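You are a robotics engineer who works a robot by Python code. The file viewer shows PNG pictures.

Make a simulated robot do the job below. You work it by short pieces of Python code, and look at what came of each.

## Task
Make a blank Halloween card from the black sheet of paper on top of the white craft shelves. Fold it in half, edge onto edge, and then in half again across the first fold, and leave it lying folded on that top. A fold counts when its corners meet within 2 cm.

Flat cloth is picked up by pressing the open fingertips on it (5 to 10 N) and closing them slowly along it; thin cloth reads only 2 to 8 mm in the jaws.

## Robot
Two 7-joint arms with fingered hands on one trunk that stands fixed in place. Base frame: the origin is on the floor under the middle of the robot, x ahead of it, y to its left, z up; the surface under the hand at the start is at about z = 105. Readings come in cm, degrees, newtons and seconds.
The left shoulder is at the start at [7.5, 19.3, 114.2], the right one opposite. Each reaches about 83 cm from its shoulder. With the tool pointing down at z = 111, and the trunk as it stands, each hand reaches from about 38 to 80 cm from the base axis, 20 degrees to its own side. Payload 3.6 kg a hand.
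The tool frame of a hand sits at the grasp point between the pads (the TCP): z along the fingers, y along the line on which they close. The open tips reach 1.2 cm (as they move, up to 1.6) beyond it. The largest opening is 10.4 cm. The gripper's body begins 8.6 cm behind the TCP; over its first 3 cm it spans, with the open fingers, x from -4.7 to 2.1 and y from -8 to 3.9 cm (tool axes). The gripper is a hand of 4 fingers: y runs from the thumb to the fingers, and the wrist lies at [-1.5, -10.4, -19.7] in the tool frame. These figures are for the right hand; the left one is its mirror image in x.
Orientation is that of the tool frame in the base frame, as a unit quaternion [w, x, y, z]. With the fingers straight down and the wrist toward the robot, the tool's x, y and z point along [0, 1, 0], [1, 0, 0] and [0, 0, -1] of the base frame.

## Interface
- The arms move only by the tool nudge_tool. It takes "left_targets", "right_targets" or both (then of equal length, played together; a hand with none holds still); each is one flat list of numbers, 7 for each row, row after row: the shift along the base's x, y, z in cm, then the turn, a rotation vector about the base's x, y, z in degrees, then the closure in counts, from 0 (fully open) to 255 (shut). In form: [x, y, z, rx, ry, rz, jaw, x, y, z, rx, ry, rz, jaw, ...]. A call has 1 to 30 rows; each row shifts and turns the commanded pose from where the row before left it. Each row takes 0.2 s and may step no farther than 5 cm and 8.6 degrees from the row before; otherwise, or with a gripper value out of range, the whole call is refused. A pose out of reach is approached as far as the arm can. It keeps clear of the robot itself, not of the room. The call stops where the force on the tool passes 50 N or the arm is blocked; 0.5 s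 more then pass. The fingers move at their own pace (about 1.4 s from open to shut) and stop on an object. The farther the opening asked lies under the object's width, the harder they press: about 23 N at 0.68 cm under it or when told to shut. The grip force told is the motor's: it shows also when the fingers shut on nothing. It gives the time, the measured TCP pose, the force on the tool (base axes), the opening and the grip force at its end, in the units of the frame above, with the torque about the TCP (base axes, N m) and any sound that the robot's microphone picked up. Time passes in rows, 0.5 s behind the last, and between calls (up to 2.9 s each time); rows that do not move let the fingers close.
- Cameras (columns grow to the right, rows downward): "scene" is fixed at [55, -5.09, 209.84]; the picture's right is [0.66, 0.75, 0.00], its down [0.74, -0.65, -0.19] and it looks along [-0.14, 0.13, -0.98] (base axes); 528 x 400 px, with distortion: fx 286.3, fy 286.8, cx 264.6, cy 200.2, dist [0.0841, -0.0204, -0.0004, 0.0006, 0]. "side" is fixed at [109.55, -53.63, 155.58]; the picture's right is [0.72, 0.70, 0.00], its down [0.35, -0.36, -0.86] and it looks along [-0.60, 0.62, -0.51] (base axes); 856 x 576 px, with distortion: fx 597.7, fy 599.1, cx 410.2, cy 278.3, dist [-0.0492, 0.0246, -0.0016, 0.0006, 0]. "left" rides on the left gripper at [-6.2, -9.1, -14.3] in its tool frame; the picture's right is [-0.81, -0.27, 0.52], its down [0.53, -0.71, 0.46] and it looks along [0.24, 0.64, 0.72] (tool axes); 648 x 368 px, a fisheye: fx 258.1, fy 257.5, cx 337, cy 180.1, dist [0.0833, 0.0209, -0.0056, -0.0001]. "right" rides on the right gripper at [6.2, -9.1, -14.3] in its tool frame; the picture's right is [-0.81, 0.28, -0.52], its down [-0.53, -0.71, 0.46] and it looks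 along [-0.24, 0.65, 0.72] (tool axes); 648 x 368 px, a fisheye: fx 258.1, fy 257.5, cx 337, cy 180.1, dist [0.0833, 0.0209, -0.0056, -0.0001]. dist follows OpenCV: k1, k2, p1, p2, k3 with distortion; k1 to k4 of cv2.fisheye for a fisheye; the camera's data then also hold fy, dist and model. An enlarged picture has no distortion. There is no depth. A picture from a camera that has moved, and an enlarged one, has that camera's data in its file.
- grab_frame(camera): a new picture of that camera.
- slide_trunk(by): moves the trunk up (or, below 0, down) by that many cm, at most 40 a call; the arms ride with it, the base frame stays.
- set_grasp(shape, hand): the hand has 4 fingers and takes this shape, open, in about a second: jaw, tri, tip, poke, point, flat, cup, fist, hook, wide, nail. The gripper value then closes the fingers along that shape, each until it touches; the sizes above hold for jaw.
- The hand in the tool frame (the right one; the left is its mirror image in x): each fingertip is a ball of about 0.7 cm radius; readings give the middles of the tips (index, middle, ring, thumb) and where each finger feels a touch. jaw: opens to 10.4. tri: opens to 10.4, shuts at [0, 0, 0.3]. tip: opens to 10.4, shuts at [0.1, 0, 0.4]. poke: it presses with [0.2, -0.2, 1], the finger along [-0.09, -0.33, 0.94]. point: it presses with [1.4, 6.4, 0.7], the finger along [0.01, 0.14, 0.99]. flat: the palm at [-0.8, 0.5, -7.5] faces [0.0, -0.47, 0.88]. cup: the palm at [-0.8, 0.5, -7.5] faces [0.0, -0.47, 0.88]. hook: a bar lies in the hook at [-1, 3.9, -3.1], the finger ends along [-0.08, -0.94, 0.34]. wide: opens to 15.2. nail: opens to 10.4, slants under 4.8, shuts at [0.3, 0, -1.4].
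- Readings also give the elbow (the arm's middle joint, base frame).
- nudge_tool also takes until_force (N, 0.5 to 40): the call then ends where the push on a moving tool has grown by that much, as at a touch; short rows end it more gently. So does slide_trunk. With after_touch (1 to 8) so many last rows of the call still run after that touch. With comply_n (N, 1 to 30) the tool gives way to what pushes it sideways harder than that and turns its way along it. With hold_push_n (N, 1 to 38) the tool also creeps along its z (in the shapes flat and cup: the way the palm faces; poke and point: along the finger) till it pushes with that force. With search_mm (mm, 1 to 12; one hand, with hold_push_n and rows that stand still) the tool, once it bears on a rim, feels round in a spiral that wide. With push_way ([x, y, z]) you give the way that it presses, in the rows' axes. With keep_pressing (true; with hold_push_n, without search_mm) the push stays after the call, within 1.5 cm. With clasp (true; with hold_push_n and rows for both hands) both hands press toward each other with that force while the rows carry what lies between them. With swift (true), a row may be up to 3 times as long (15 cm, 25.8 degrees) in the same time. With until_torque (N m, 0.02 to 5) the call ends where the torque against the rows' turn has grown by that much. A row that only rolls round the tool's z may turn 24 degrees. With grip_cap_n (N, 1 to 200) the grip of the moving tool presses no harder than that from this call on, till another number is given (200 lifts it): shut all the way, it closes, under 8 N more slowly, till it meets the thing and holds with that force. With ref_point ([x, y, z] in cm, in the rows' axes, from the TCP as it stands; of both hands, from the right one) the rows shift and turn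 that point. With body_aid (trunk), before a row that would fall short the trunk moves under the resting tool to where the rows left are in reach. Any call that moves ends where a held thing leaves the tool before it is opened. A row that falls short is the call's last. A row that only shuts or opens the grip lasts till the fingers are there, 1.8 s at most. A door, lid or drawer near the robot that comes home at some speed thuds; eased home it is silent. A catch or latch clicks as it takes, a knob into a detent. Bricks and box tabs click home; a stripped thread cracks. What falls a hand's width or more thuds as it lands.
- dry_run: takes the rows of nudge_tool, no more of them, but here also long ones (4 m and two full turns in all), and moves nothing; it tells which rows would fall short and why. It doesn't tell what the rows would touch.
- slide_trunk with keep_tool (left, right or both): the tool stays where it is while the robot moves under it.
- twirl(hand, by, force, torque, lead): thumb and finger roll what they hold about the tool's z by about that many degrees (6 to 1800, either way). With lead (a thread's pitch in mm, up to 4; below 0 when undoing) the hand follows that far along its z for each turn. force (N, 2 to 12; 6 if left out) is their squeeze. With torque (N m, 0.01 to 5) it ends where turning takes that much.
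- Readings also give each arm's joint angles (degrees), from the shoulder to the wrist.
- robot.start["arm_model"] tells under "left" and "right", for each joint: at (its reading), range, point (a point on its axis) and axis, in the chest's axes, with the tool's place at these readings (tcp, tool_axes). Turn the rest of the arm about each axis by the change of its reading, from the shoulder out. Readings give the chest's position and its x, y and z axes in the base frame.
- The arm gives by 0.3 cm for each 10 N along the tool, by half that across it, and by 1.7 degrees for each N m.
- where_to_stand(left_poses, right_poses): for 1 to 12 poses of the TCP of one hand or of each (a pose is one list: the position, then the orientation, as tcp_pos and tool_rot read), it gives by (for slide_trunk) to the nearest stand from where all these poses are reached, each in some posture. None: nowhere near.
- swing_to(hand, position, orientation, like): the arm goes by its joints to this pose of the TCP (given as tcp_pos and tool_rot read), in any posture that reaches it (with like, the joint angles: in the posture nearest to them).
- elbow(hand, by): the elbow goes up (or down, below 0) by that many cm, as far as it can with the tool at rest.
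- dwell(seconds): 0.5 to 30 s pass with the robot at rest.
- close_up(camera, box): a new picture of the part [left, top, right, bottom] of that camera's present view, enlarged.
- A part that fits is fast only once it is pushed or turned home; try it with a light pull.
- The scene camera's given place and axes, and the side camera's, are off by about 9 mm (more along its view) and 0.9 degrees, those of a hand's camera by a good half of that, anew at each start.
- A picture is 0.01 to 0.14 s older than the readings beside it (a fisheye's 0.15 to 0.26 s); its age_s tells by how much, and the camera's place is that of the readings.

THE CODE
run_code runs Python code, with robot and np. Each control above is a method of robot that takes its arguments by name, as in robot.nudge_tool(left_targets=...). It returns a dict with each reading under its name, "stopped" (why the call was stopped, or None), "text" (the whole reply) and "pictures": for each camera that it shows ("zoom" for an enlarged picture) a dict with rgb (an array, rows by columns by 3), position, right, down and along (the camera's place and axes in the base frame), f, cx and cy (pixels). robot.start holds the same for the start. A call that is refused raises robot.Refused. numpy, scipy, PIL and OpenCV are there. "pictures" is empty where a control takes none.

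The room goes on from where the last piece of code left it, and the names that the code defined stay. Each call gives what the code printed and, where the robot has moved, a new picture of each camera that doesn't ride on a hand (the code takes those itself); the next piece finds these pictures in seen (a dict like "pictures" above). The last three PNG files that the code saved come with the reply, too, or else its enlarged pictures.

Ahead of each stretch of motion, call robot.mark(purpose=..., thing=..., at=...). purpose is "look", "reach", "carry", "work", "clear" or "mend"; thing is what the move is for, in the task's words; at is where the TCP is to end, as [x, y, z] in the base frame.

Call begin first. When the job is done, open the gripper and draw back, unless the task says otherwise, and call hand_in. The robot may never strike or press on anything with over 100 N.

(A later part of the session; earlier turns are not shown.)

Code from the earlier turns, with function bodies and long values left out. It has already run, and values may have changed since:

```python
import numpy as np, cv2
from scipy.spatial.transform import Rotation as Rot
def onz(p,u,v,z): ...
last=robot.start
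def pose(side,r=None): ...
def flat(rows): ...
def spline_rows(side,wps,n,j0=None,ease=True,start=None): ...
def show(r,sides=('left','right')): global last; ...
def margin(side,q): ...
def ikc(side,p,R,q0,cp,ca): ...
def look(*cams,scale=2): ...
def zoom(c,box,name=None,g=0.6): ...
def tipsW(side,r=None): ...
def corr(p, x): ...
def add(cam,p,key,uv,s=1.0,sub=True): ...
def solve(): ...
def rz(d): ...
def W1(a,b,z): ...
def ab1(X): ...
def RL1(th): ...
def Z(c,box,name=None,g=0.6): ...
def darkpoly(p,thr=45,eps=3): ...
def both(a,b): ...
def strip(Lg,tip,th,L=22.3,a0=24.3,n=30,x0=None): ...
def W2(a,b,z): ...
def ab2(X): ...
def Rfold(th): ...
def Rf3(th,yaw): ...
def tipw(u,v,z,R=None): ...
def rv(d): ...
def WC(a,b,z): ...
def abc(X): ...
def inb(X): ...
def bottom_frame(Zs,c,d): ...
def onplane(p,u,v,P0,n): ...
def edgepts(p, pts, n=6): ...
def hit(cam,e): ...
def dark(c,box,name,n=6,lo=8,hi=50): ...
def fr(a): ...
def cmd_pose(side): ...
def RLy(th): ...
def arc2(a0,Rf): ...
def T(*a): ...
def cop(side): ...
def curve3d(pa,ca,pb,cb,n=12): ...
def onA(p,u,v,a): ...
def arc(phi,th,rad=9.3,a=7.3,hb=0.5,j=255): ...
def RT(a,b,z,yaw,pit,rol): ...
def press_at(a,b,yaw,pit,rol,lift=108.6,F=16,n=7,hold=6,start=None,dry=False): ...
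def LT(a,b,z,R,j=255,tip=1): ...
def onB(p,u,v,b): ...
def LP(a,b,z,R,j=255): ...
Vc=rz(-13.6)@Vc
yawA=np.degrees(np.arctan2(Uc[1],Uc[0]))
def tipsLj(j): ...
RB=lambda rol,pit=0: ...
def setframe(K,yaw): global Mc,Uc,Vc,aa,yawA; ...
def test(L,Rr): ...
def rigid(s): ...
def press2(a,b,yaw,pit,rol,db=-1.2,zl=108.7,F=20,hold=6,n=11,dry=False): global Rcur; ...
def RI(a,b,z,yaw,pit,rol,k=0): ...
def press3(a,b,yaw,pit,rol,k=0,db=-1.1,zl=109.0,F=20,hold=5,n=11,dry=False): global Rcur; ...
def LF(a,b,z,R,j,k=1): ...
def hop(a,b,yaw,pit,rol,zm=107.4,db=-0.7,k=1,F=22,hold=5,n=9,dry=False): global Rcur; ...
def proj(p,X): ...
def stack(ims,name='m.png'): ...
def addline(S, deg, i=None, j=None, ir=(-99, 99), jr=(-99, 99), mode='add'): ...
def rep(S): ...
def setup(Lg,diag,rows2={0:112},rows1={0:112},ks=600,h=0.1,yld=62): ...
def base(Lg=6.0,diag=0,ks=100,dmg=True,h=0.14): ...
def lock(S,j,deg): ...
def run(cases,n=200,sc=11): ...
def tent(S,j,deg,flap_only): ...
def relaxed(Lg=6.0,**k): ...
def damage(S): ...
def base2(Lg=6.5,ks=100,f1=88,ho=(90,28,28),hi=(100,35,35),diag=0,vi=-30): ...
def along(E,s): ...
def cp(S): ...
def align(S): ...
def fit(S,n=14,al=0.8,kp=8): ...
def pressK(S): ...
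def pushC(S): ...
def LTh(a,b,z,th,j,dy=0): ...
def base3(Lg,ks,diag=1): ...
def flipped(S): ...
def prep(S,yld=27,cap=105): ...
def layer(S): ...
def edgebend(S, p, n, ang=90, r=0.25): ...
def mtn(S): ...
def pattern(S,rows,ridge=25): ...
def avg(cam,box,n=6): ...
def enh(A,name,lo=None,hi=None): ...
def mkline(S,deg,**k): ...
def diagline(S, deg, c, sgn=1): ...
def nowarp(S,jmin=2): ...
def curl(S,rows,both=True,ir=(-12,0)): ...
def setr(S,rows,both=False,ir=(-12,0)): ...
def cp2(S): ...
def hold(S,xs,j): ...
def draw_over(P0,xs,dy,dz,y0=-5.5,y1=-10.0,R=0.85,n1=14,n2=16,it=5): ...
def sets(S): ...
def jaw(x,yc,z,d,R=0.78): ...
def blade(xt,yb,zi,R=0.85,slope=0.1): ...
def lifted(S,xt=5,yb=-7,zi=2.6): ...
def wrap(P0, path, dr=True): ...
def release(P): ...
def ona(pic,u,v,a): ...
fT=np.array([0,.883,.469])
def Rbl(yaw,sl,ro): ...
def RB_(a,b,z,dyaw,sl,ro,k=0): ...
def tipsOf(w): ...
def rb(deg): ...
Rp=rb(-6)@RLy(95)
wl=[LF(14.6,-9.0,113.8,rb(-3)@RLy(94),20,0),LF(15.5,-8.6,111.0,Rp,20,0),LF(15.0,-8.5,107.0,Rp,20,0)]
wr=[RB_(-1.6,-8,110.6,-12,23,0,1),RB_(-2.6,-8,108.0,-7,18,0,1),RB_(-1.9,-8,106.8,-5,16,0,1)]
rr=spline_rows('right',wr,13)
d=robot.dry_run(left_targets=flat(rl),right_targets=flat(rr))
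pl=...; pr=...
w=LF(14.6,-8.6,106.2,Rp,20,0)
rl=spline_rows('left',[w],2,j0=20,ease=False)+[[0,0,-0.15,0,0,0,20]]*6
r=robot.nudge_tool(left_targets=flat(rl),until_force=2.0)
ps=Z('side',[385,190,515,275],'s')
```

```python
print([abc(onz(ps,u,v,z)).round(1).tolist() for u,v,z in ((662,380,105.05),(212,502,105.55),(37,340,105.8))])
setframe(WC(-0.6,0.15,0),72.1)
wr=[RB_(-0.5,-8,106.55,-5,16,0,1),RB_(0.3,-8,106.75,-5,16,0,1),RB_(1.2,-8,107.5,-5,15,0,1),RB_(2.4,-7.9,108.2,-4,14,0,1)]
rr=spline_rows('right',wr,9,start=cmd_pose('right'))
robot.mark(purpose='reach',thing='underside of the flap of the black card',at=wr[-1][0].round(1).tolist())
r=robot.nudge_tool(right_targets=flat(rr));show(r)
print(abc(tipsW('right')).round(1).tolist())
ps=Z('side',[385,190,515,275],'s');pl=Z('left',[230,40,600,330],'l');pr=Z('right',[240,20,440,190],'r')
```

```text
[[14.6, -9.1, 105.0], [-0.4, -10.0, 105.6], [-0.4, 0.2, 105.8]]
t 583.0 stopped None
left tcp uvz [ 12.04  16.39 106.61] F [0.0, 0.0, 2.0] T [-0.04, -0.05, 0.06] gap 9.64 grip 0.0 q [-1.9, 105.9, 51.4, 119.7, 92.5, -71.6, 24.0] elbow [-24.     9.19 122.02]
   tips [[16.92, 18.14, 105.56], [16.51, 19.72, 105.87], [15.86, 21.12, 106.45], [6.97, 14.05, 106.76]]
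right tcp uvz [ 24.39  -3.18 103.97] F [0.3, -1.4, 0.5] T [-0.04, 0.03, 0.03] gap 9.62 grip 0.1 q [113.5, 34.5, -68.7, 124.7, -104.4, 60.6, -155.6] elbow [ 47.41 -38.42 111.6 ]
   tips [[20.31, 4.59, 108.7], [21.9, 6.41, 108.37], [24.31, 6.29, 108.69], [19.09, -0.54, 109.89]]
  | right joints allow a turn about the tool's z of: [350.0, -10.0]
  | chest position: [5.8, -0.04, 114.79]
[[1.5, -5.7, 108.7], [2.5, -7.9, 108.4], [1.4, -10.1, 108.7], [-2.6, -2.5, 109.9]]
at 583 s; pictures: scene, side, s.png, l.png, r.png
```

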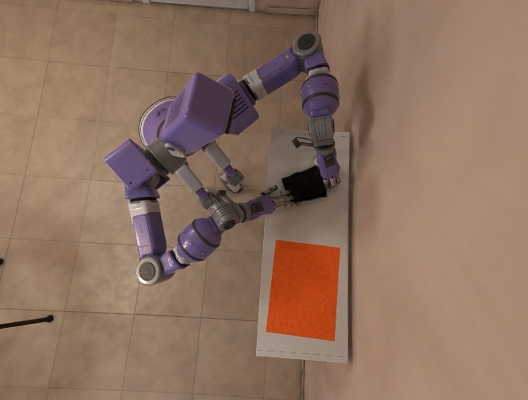

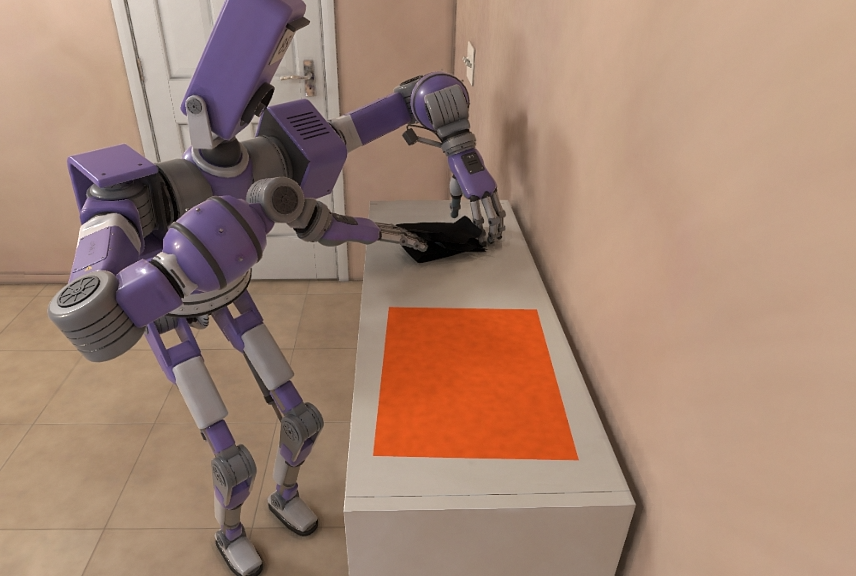

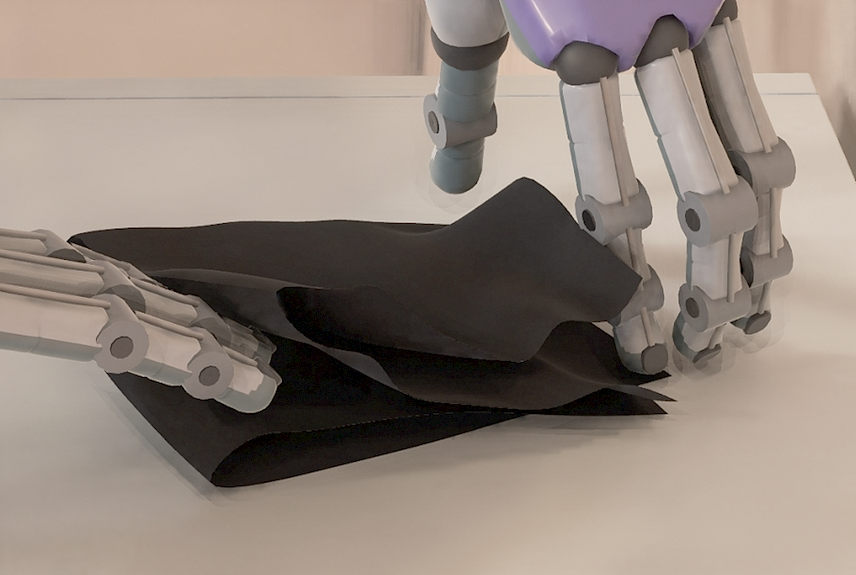

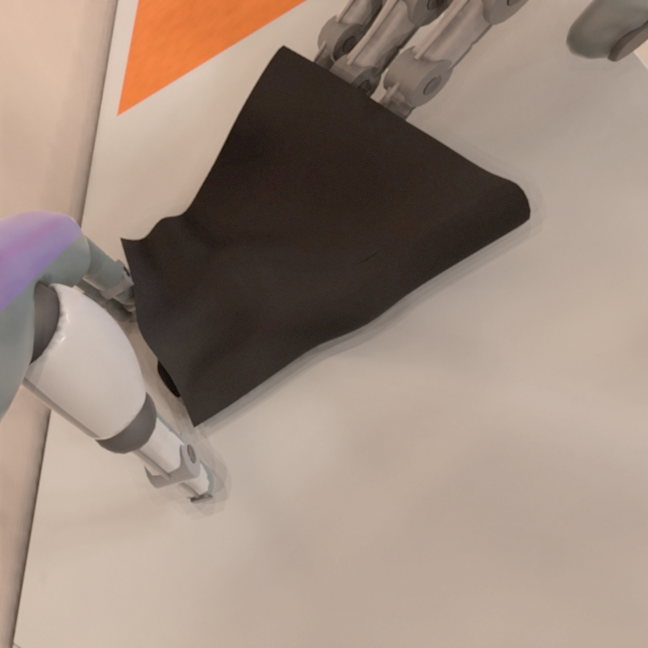

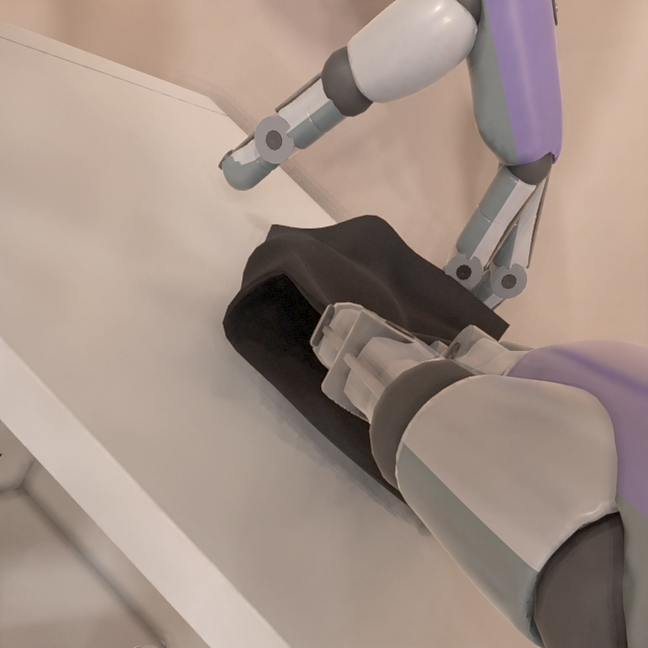

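```python
print('M2',T((ps,277,292),(pl,283,45)))
print('C',T((ps,641,279),(pl,121,238),(pr,510,326)))
print('M1',T((ps,211,481),(pr,427,520)))
print('K',T((pl,529,218),(pr,223,322)),'Ktop',T((ps,68,240),(pl,520,186),(pr,286,275)))
print('Ho',T((pl,196,427),(pr,272,225)))
print('valley',T((ps,523,362),(pl,183,215)),'ridge',T((ps,527,178),(pr,372,215)))
for nm,uv in dict(D=(670,375),B=(677,400),A=(667,413)).items():
    print(nm,[abc(onz(ps,*uv,z)).round(1).tolist() for z in (105.1,105.5,106)])
print(curve3d(ps,[(277,292),(225,275),(150,272)],pl,[(283,45),(380,103),(450,150),(490,172),(520,186)],6).round(1))
```

```text
M2 ([1.9, -10.1, 111.2], [0.15, 0.15])
C ([13.2, -10.6, 109.2], [0.03, 0.23, 0.23])
M1 ([1.0, -8.7, 105.4], [0.16, 0.16])
K ([0.6, 0.2, 107.3], [0.17, 0.17]) Ktop ([1.0, -0.4, 109.1], [0.13, 0.38, 0.38])
Ho ([14.9, 0.2, 106.2], [0.29, 0.29])
valley ([9.7, -10.3, 107.4], [0.06, 0.06]) ridge ([14.3, -3.3, 109.1], [0.07, 0.07])
D [[15.5, -9.1, 105.1], [15.1, -9.8, 105.5], [14.5, -10.6, 106.0]]
B [[14.8, -10.5, 105.1], [14.4, -11.1, 105.5], [13.8, -11.9, 106.0]]
A [[14.1, -11.0, 105.1], [13.7, -11.6, 105.5], [13.1, -12.4, 106.0]]
[[  1.9 -10.1 111.2   0.2]
 [  1.8  -9.3 111.2   0. ]
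 [  1.7  -8.1 110.9   0. ]
 [  1.6  -7.1 110.6   0. ]
 [  1.4  -6.  110.2   0. ]
 [  1.2  -4.8 109.8   0. ]]
at 583 s; pictures: none, as the robot has not moved
```

```python
pc,Rc=cmd_pose('left');pc=pc+[0,0,0.1]
wl=[LF(15.0,-8.2,107.6,Rp,20,0),LF(15.6,-8.4,111.5,rb(-3)@RLy(90),12,0),LF(13.0,-8.6,114.6,RLy(82),5,0),LF(7.5,-8.8,114.8,RLy(73),0,0),LF(3.3,-8.8,113.9,RLy(69),0,0)]
rl=spline_rows('left',wl,15,j0=20,start=(pc,Rc))
d=robot.dry_run(left_targets=flat(rl));print(d['text'])
if d['text'].startswith('every'):
    robot.mark(purpose='reach',thing='flap of the black card',at=wl[-1][0].round(1).tolist())
    r=robot.nudge_tool(left_targets=flat(rl));show(r,('left',))
    print(abc(tipsW('left')).round(1).tolist(),abc(tipsW('right')).round(1).tolist())
    ps=Z('side',[375,175,505,265],'s');pl=Z('left',[230,100,560,368],'l');pr=Z('right',[240,20,440,190],'r')
```

```text
every row is in reach
left fingertips at the last pose, as now bent (base frame): [[47.2, 16.2, 113.4], [47.9, 17.8, 113.6], [48.2, 19.4, 113.9], [37.6, 19.9, 109.7]]
t 586.7 stopped None
left tcp uvz [ 17.09   5.97 112.09] F [-0.1, -0.5, 0.7] T [0.01, 0.0, -0.02] gap 9.98 grip 0.1 q [6.5, 101.7, 55.1, 143.8, 76.9, -60.0, 55.1] elbow [-25.75   7.93 121.3 ]
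   tips [[22.37, 7.76, 113.92], [21.8, 9.4, 113.82], [21.0, 10.93, 114.15], [12.13, 3.69, 109.8]]
  | left joints allow a turn about the tool's z of: [230.0, 0.0]
  | chest position: [5.8, -0.03, 114.79]
[[3.5, -8.9, 113.9], [5.2, -9.1, 113.8], [7.0, -9.0, 114.2], [4.1, 2.1, 109.8]] [[1.6, -5.7, 108.6], [2.5, -7.9, 108.3], [1.4, -10.1, 108.6], [-2.6, -2.5, 109.8]]
at 587 s; pictures: scene, side, s.png, l.png, r.png
```

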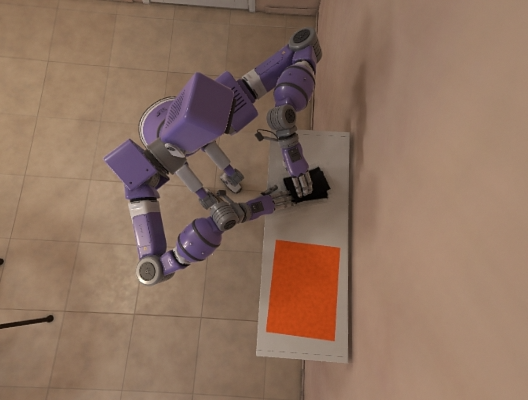

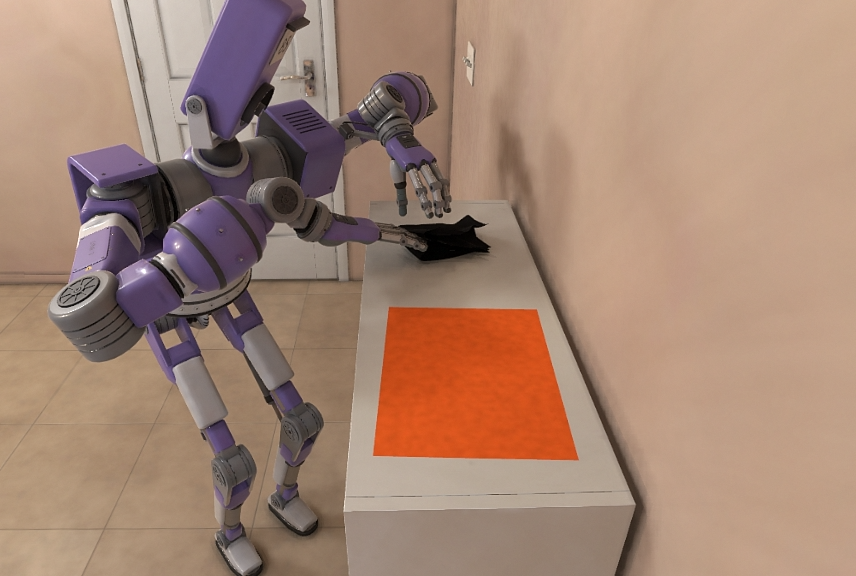

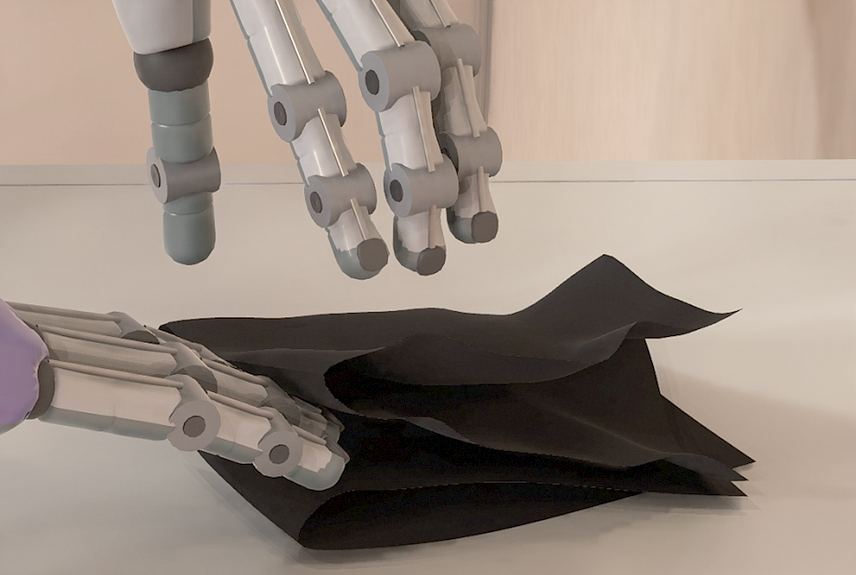

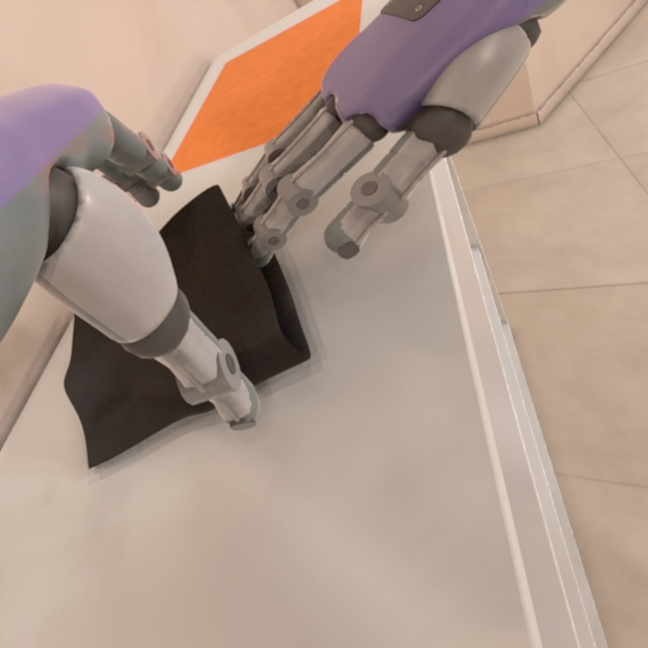

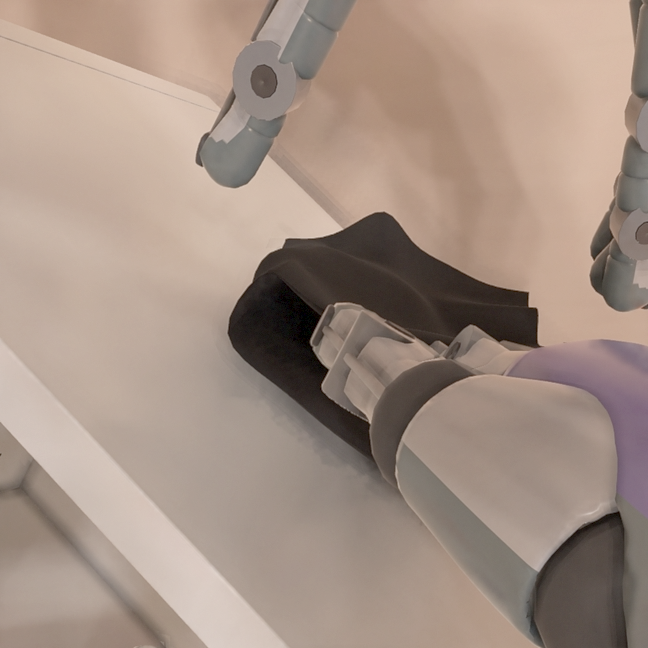

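```python
pl2=Z('left',[310,160,410,260],'l2',0.5)
ps2=Z('side',[400,215,445,260],'s2',0.45)
print('M2',T((ps,325,375),(pl,217,185)))
print('K',T((pl,311,356),(pr,229,333)),'Ho',T((pl,89,468),(pr,285,240)),'ridge',T((ps,606,254),(pr,382,212),(pl,65,384)))
print('C',T((ps,742,310),(pr,529,293)))
print('M1',[abc(onz(ps,298,540,z)).round(1).tolist() for z in (105.2,105.6,106)])
for nm,uv in dict(D=(755,461),B=(748,481),A=(747,495)).items():
    print(nm,[abc(onz(ps,*uv,z)).round(1).tolist() for z in (105.1,105.5,106)])
print(curve3d(pl,[(217,185),(240,230),(262,270),(274,310),(290,343)],ps,[(325,375),(270,368),(230,358),(190,343),(160,327)],7).round(1))
for t_ in tipsW('right'): print(abc(t_).round(1),np.round(proj(pl2,t_),0),np.round(proj(ps2,t_),0))
```

```text
M2 ([1.5, -10.0, 111.2], [0.05, 0.05])
K ([1.2, -0.1, 106.8], [0.18, 0.18]) Ho ([15.9, -0.7, 105.6], [0.2, 0.2]) ridge ([14.8, -3.5, 109.3], [0.04, 0.1, 0.08])
C ([14.5, -10.8, 110.6], [0.09, 0.09])
M1 [[1.9, -8.0, 105.2], [1.5, -8.7, 105.6], [1.2, -9.3, 106.0]]
D [[15.9, -10.0, 105.1], [15.5, -10.6, 105.5], [14.9, -11.4, 106.0]]
B [[15.0, -10.9, 105.1], [14.6, -11.5, 105.5], [14.0, -12.3, 106.0]]
A [[14.5, -11.6, 105.1], [14.0, -12.2, 105.5], [13.5, -13.0, 106.0]]
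[[  1.4  -9.9 111.2   0. ]
 [  1.4  -7.8 110.5   0. ]
 [  1.3  -5.8 109.9   0. ]
 [  1.2  -3.9 109.5   0. ]
 [  1.3  -2.4 109.1   0. ]
 [  1.5  -1.  108.8   0. ]
 [  1.6   0.1 108.3   0.2]]
[  1.6  -5.7 108.6] [463. 364.] [296. 287.]
[  2.5  -7.9 108.3] [384. 310.] [432. 358.]
[  1.4 -10.1 108.6] [406. 175.] [439. 418.]
[ -2.6  -2.5 109.8] [826. 281.] [-83. 180.]
at 587 s; pictures: l2.png, s2.png
```

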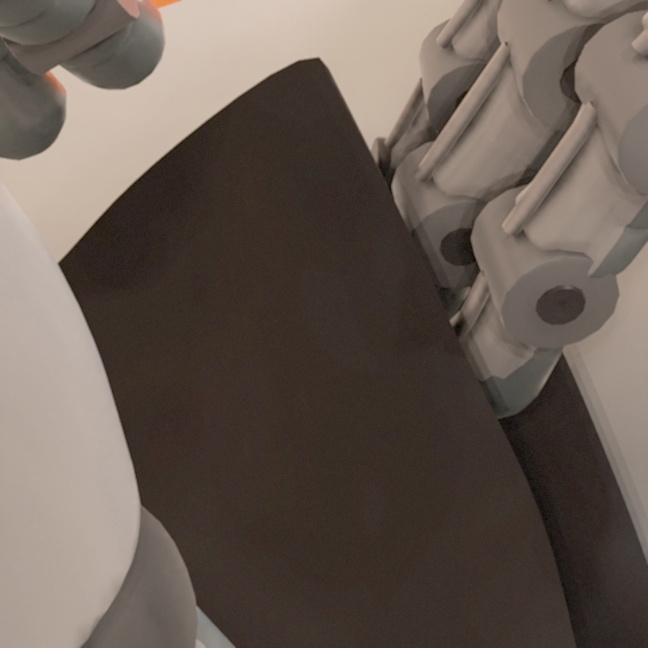

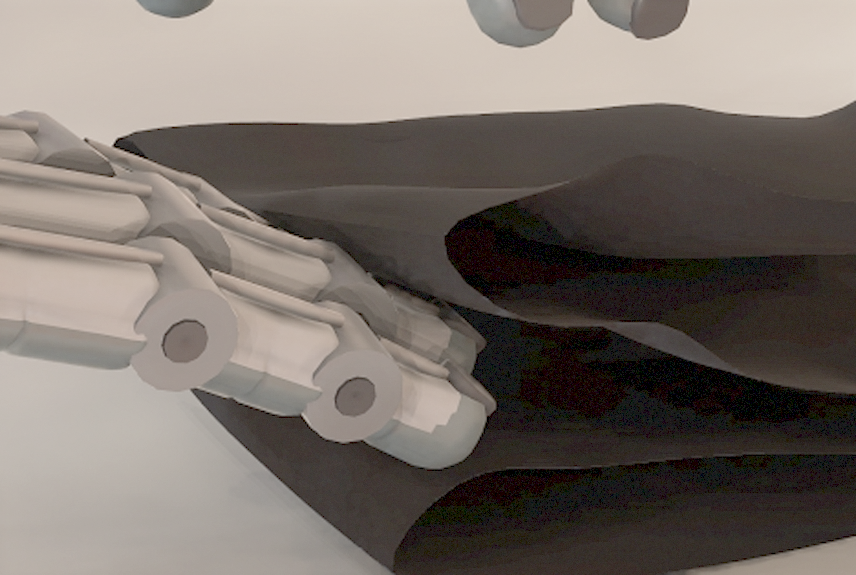

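```python
setframe(WC(1.25,0.0,0),70.3)
print(abc(tipsW('right')).round(2).tolist(),abc(tipsW('left')).round(2).tolist())
pR,RR=pose('right');f=RR@fT;print('yaw',np.degrees(np.arctan2(f[1],f[0]))-yawA,'slope',-np.degrees(np.arcsin(f[2])),'roll',np.degrees(np.arcsin(RR[2,0])))
def JW(a,F,Th,dy=0):
    # left jaw from the (b,z over the top) places of index tip and thumb tip
    d=np.hypot(F[0]-Th[0],F[1]-Th[1]);j=float(np.clip((11.9-d)/10.4*255,0,255));th=90+np.degrees(np.arctan2(Th[1]-F[1],Th[0]-F[0]))
    return LF(a,F[0],105+F[1],rz(dy)@RLy(th),j,0)
def tipsOfL(w): return abc(tipsLj(w[2])@w[1].T+w[0]).round(1).tolist()
WL=[JW(1.4,(-8.3,7.4),(1.7,4.6)),JW(0.9,(-7.7,6.6),(0.8,4.5)),JW(0.8,(-7.2,5.5),(0.3,4.4)),JW(0.8,(-6.2,4.3),(-0.2,4.5)),JW(0.8,(-5.9,3.8),(-1.2,4.3))]
WR=[RB_(0.6,-5.6,108.9,-2,14,10,0),RB_(0.7,-5.0,109.6,-2,14,35,0),RB_(0.8,-4.3,110.3,-1,13,65,0),RB_(0.9,-3.7,110.6,0,12,90,0),RB_(0.9,-3.7,110.6,0,12,90,0)]
for a,b in zip(WL,WR): print(round(a[2]),tipsOfL(a),tipsOf(b))
def pair(WL,WR,ns,jl):
    rl,rr=[],[];sl,sr=cmd_pose('left'),cmd_pose('right')
    for a,b,n in zip(WL,WR,ns):
        rl+=spline_rows('left',[a],n,j0=jl,ease=False,start=sl);rr+=spline_rows('right',[b],n,ease=False,start=sr);sl,sr,jl=a[:2],b[:2],a[2]
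    return rl,rr
rl,rr=pair(WL,WR,(3,4,5,5,3),0)
d=robot.dry_run(left_targets=flat(rl),right_targets=flat(rr));print(d['text'])
```

```text
[[0.56, -5.69, 108.6], [1.53, -7.89, 108.29], [0.48, -10.07, 108.62], [-3.76, -2.6, 109.85]] [[2.55, -8.85, 113.92], [4.28, -8.97, 113.82], [6.0, -8.83, 114.15], [2.8, 2.16, 109.8]]
yaw -2.5840721853710846 slope 14.339143357866414 roll -0.25160641263776984
37 [[1.4, -8.3, 112.4], [3.1, -8.3, 112.3], [4.8, -8.3, 112.7], [2.0, 1.7, 109.7]] [[0.6, -5.6, 108.9], [1.6, -7.9, 108.3], [0.4, -9.8, 108.1], [-3.7, -1.8, 110.6]]
77 [[0.9, -7.7, 111.6], [2.6, -7.7, 111.5], [4.3, -7.7, 111.9], [1.5, 0.8, 109.6]] [[0.7, -5.0, 109.6], [1.5, -7.0, 108.1], [0.1, -8.5, 107.1], [-3.3, -1.8, 112.7]]
106 [[0.8, -7.2, 110.5], [2.5, -7.2, 110.4], [4.2, -7.3, 110.8], [1.4, 0.3, 109.5]] [[0.8, -4.3, 110.3], [1.5, -5.4, 108.1], [0.0, -6.1, 106.4], [-3.1, -2.6, 114.6]]
145 [[0.8, -6.2, 109.3], [2.5, -6.2, 109.2], [4.2, -6.3, 109.6], [1.4, -0.2, 109.6]] [[0.9, -3.7, 110.6], [1.6, -3.8, 108.1], [0.1, -3.6, 106.3], [-3.0, -3.6, 115.2]]
176 [[0.8, -5.9, 108.8], [2.5, -5.9, 108.7], [4.2, -6.0, 109.1], [1.4, -1.2, 109.4]] [[0.9, -3.7, 110.6], [1.6, -3.8, 108.1], [0.1, -3.6, 106.3], [-3.0, -3.6, 115.2]]
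every row is in reach
left fingertips at the last pose, as now bent (base frame): [[47.8, 14.4, 108.5], [48.5, 16.0, 108.3], [49.2, 17.6, 108.7], [37.1, 18.9, 109.7]]
right fingertips at the last pose, as now bent (base frame): [[42.8, 16.4, 110.5], [43.1, 17.0, 108.3], [42.6, 15.7, 106.2], [41.6, 12.7, 114.3]]
at 587 s; pictures: scene, side
```

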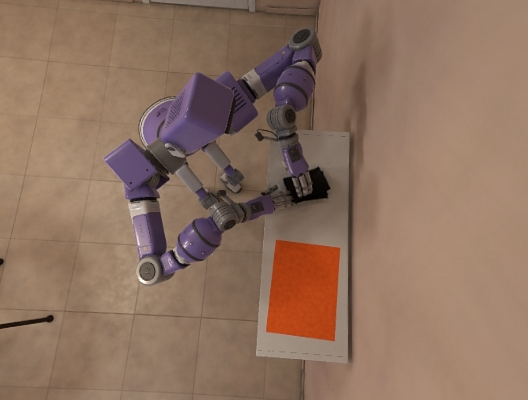

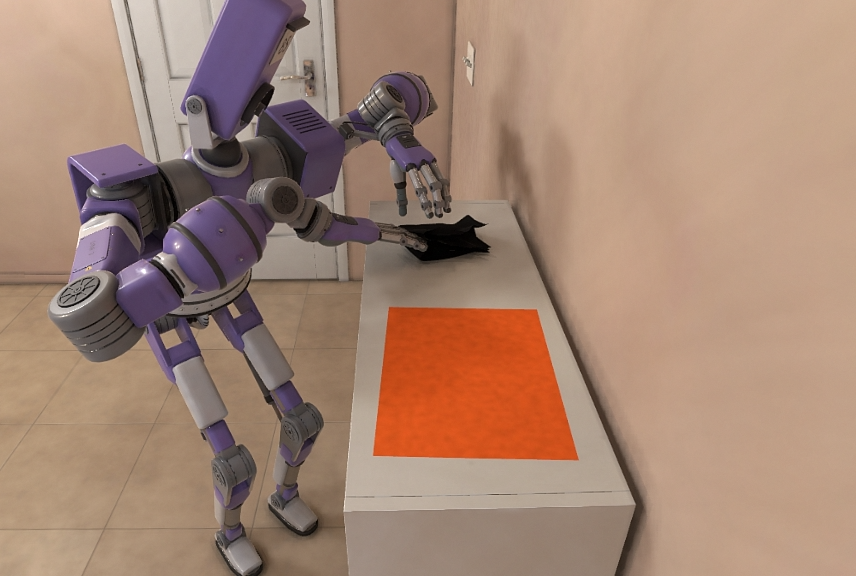

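```python
robot.mark(purpose='mend',thing='curl the sprung flap of the black card so its corners meet',at=WL[-1][0].round(1).tolist())
r=robot.nudge_tool(left_targets=flat(rl[:7]),right_targets=flat(rr[:7]),grip_cap_n=3);show(r)
print(abc(tipsW('left')).round(1).tolist(),abc(tipsW('right')).round(1).tolist())
ps=Z('side',[385,185,515,272],'s');pl=Z('left',[260,130,460,330],'l',0.5);pr=Z('right',[240,20,440,190],'r')
```

```text
t 588.6 stopped None
left tcp uvz [ 17.75   4.77 111.  ] F [-0.6, -0.3, 0.4] T [-0.01, -0.03, -0.01] gap 7.46 grip 0.1 q [2.1, 107.2, 57.4, 141.3, 81.7, -60.2, 54.6] elbow [-23.92   8.73 123.43]
   tips [[22.07, 5.98, 111.81], [21.27, 7.48, 111.62], [20.65, 8.9, 112.04], [13.83, 3.13, 109.59]]
right tcp uvz [ 20.11  -4.33 105.6 ] F [-0.8, 0.4, 0.2] T [-0.04, 0.04, 0.01] gap 0.01 grip 0.1 q [105.4, 35.0, -63.0, 121.1, -88.6, 55.3, -140.6] elbow [ 46.96 -39.4  108.49]
   tips [[19.8, 4.77, 109.79], [21.07, 6.13, 108.27], [23.26, 5.62, 107.32], [19.07, 0.15, 112.6]]
  | left joints allow a turn about the tool's z of: [220.0, -120.0]
  | right joints allow a turn about the tool's z of: [360.0, -20.0]
  | chest position: [5.82, 0.08, 115.08]
[[1.0, -7.9, 111.8], [2.7, -7.7, 111.6], [4.3, -7.7, 112.0], [1.6, 0.8, 109.6]] [[0.8, -5.3, 109.8], [1.5, -7.0, 108.3], [0.2, -8.8, 107.3], [-3.2, -2.8, 112.6]]
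at 589 s; pictures: scene, side, s.png, l.png, r.png
```

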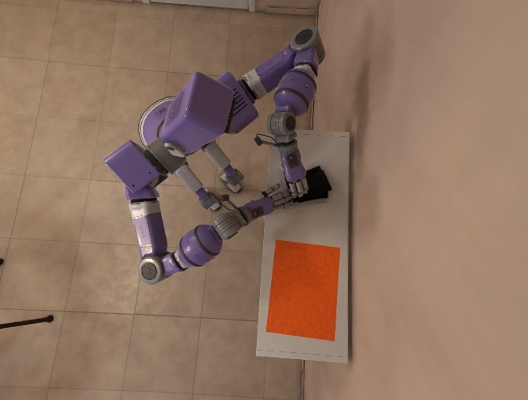

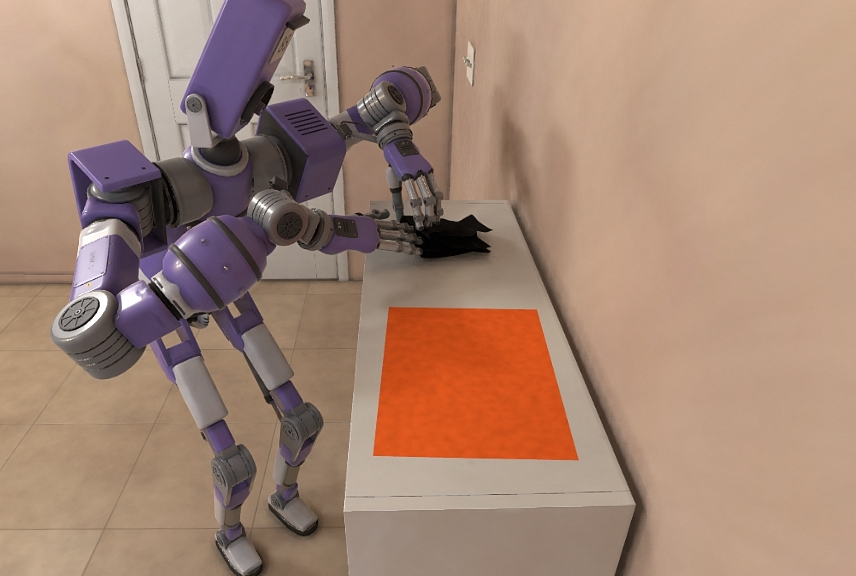

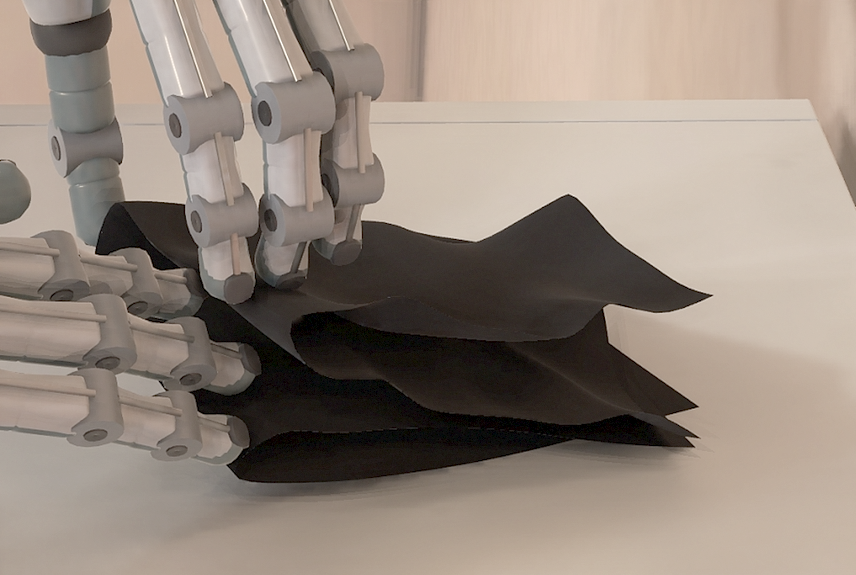

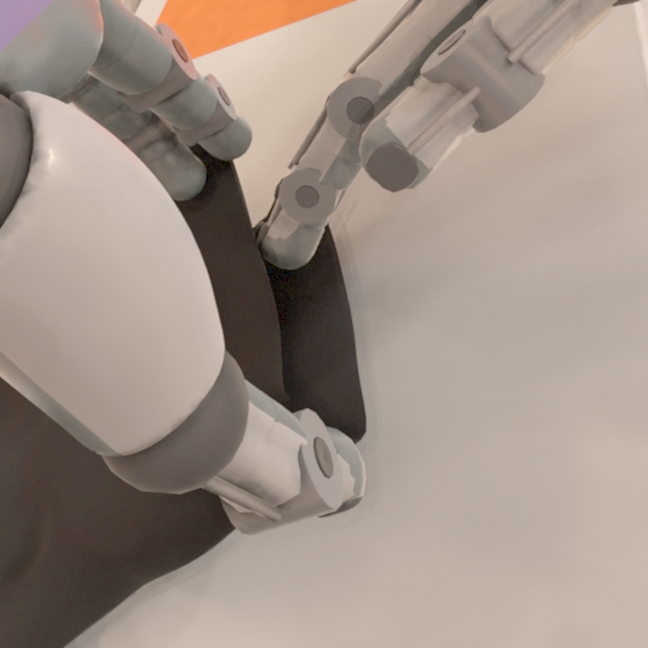

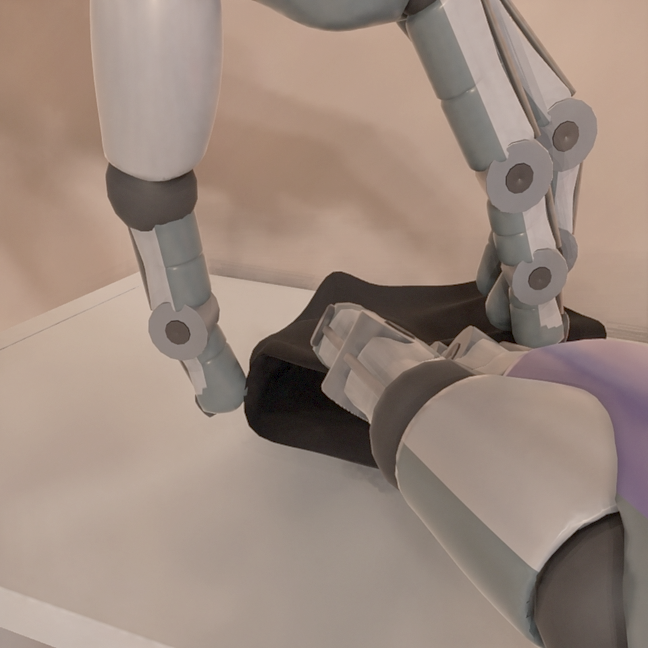

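```python
pl2=Z('left',[315,170,385,240],'l2',0.45)
ps2=Z('side',[392,210,447,262],'s2',0.45)
print('M2',T((ps,291,328),(pl,190,148)))
print('K',T((pl,364,440),(pr,247,425)))
print('M1',T((ps,227,466),(pl,327,226)))
print(curve3d(pl,[(232,160),(245,205),(262,255),(278,320),(288,400)],ps,[(291,328),(230,302),(170,262),(135,228),(120,203)],7).round(1))
for t_ in tipsW('right'): print(abc(t_).round(1),np.round(proj(pl2,t_),0),np.round(proj(ps2,t_),0))
print(last['text'])
```

```text
M2 ([2.1, -9.7, 110.9], [0.4, 0.4])
K ([0.8, -0.0, 108.6], [0.23, 0.23])
M1 ([0.5, -8.6, 106.3], [0.0, 0.0])
[[  1.3  -8.5 110.7   0. ]
 [  1.4  -7.  110.3   0. ]
 [  1.3  -5.4 110.3   0. ]
 [  1.3  -4.  110.1   0. ]
 [  1.2  -2.5 110.2   0. ]
 [  1.3  -1.3 110.4   0. ]
 [  1.7  -0.7 109.8   0. ]]
[  0.8  -5.3 109.8] [325. 372.] [350. 225.]
[  1.5  -7.  108.3] [314. 378.] [440. 344.]
[  0.2  -8.8 107.3] [440. 243.] [419. 461.]
[ -3.2  -2.8 112.6] [663.  84.] [56. 52.]
time: 588.6
left_tcp_pos: [42.43, 17.17, 111.0]
left_tool_rot: [0.104, 0.811, 0.572, 0.072]
left_contact_force: [-0.6, -0.3, 0.4]
left_ft_torque: [-0.01, -0.03, -0.01]
left_finger_gap: 7.46
left_grip_force: 0.1
left_shape: jaw
left_fingertips: [[-0.58, 4.51, 0.33], [1.11, 4.32, 0.48], [2.66, 4.41, 0.06], [0.03, -4.47, 0.3]]
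left_joint angles: [2.1, 107.2, 57.4, 141.3, 81.7, -60.2, 54.6]
left_elbow: [14.49, 48.34, 123.43]
right_tcp_pos: [37.99, 8.88, 105.6]
right_tool_rot: [-0.256, 0.282, 0.909, 0.168]
right_contact_force: [-0.8, 0.4, 0.2]
right_ft_torque: [-0.04, 0.04, 0.01]
right_finger_gap: 0.01
right_grip_force: 0.1
right_shape: flat
right_fingertips: [[1.07, 9.65, -2.5], [-1.04, 10.62, -1.9], [-3.26, 9.77, -2.43], [4.01, 5.63, -4.73]]
right_joint angles: [105.4, 35.0, -63.0, 121.1, -88.6, 55.3, -140.6]
right_elbow: [33.94, -35.1, 108.49]
left joints allow a turn about the tool's z of: [220.0, -120.0]
right joints allow a turn about the tool's z of: [360.0, -20.0]
trunk travel left (down, up): [-37.2, 16.4]
chest position: [5.82, 0.08, 115.08]
chest axes: [[0.8648, -0.0001, -0.5021], [0.0, 1.0, -0.0001], [0.5021, 0.0001, 0.8648]]
at 589 s; pictures: l2.png, s2.png
```

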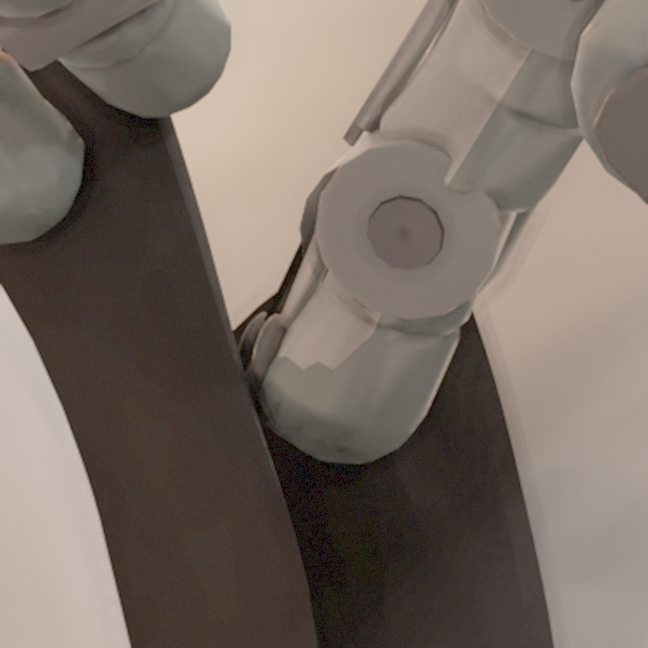

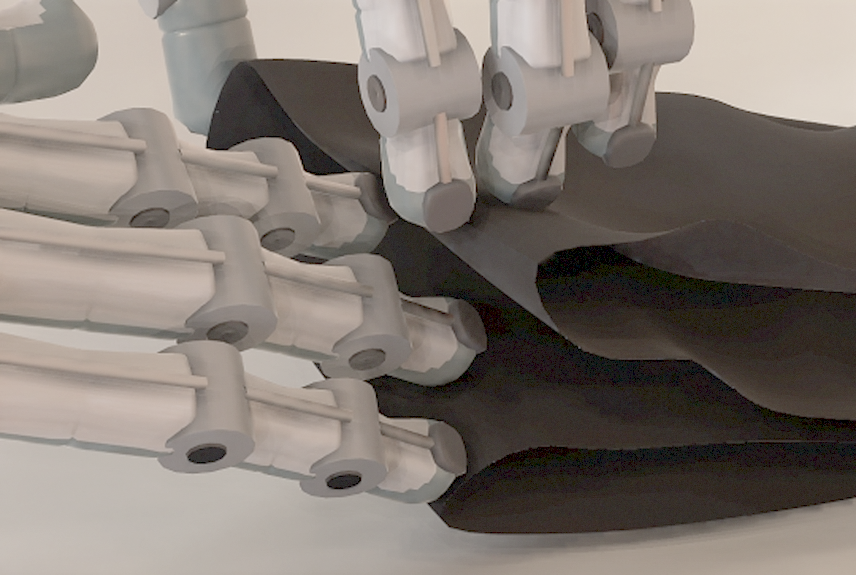

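```python
WL=[JW(1.0,(-7.85,6.8),(1.4,5.8),-2),JW(1.0,(-7.85,6.8),(0.6,7.0),-6),JW(1.0,(-7.85,6.75),(-0.9,6.7),-8),JW(1.0,(-7.7,6.4),(-0.7,5.0),-8),JW(1.0,(-7.3,5.4),(-0.4,4.0),-7)]
pR,RR=cmd_pose('right');r0=(pR,RR,0)
WR=[r0,r0,r0,RB_(0.9,-4.9,109.8,-2,14,42,0),RB_(1.3,-4.3,110.2,-1,13,65,0)]
for a,b in zip(WL,WR): print(round(a[2]),tipsOfL(a),tipsOf(b))
rl,rr=pair(WL,WR,(2,2,2,3,4),77)
d=robot.dry_run(left_targets=flat(rl),right_targets=flat(rr));print(d['text'])
if d['text'].startswith('every'):
    robot.mark(purpose='mend',thing='curl the sprung flap of the black card so its corners meet',at=WL[-1][0].round(1).tolist())
    r=robot.nudge_tool(left_targets=flat(rl),right_targets=flat(rr));show(r)
    print(abc(tipsW('left')).round(1).tolist(),abc(tipsW('right')).round(1).tolist())
    ps=Z('side',[385,185,515,272],'s',0.5);pl=Z('left',[260,130,460,330],'l',0.5);pr=Z('right',[240,20,440,190],'r')
```

```text
64 [[1.0, -7.9, 111.8], [2.7, -7.9, 111.7], [4.4, -8.0, 112.1], [1.9, 1.4, 110.9]] [[0.7, -5.0, 109.6], [1.5, -6.9, 108.1], [0.1, -8.5, 107.1], [-3.3, -1.8, 112.7]]
85 [[1.0, -7.9, 111.8], [2.7, -8.0, 111.7], [4.4, -8.3, 112.1], [2.5, 0.5, 112.1]] [[0.7, -5.0, 109.6], [1.5, -6.9, 108.1], [0.1, -8.5, 107.1], [-3.3, -1.8, 112.7]]
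121 [[1.0, -7.9, 111.8], [2.7, -8.1, 111.7], [4.4, -8.4, 112.1], [2.6, -1.1, 111.8]] [[0.7, -5.0, 109.6], [1.5, -6.9, 108.1], [0.1, -8.5, 107.1], [-3.3, -1.8, 112.7]]
117 [[1.0, -7.7, 111.4], [2.7, -8.0, 111.3], [4.4, -8.2, 111.7], [2.6, -0.8, 110.1]] [[0.9, -4.9, 109.8], [1.6, -6.7, 108.1], [0.2, -8.0, 106.9], [-3.0, -2.0, 113.3]]
119 [[1.0, -7.3, 110.4], [2.7, -7.5, 110.3], [4.4, -7.8, 110.7], [2.4, -0.5, 109.1]] [[1.3, -4.3, 110.2], [2.0, -5.4, 108.0], [0.5, -6.1, 106.3], [-2.6, -2.6, 114.5]]
every row is in reach
left fingertips at the last pose, as now bent (base frame): [[46.8, 14.9, 110.5], [47.4, 16.4, 110.4], [48.1, 17.9, 110.8], [39.2, 19.3, 108.8]]
right fingertips at the last pose, as now bent (base frame): [[43.6, 16.6, 110.3], [44.5, 16.9, 108.1], [45.0, 15.3, 106.3], [41.0, 13.4, 113.9]]
t 591.7 stopped None
left tcp uvz [ 18.04   5.28 110.05] F [0.3, 0.1, 0.1] T [0.0, 0.0, 0.02] gap 5.55 grip 0.0 q [0.9, 107.2, 56.3, 136.4, 89.6, -56.8, 40.8] elbow [-23.6    9.1  123.14]
   tips [[21.49, 5.62, 110.35], [21.13, 7.35, 110.34], [20.58, 8.83, 110.73], [14.69, 4.32, 109.12]]
right tcp uvz [ 16.73  -4.28 108.08] F [-1.4, -0.1, -0.2] T [0.01, 0.0, -0.04] gap 0.01 grip 0.0 q [98.8, 34.8, -60.7, 121.5, -81.1, 46.6, -123.6] elbow [ 45.96 -39.81 105.24]
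   tips [[18.86, 5.2, 110.3], [19.55, 6.17, 108.0], [21.0, 5.24, 106.33], [19.37, 1.2, 113.83]]
  | left joints allow a turn about the tool's z of: [210.0, -130.0]
  | right joints allow a turn about the tool's z of: [360.0, -30.0]
  | chest position: [5.95, 0.03, 114.85]
[[0.9, -7.2, 110.4], [2.7, -7.5, 110.3], [4.2, -7.6, 110.7], [2.4, -0.4, 109.1]] [[1.6, -4.6, 110.3], [2.2, -5.6, 108.0], [0.8, -6.6, 106.3], [-2.3, -3.5, 113.8]]
at 592 s; pictures: scene, side, s.png, l.png, r.png
```

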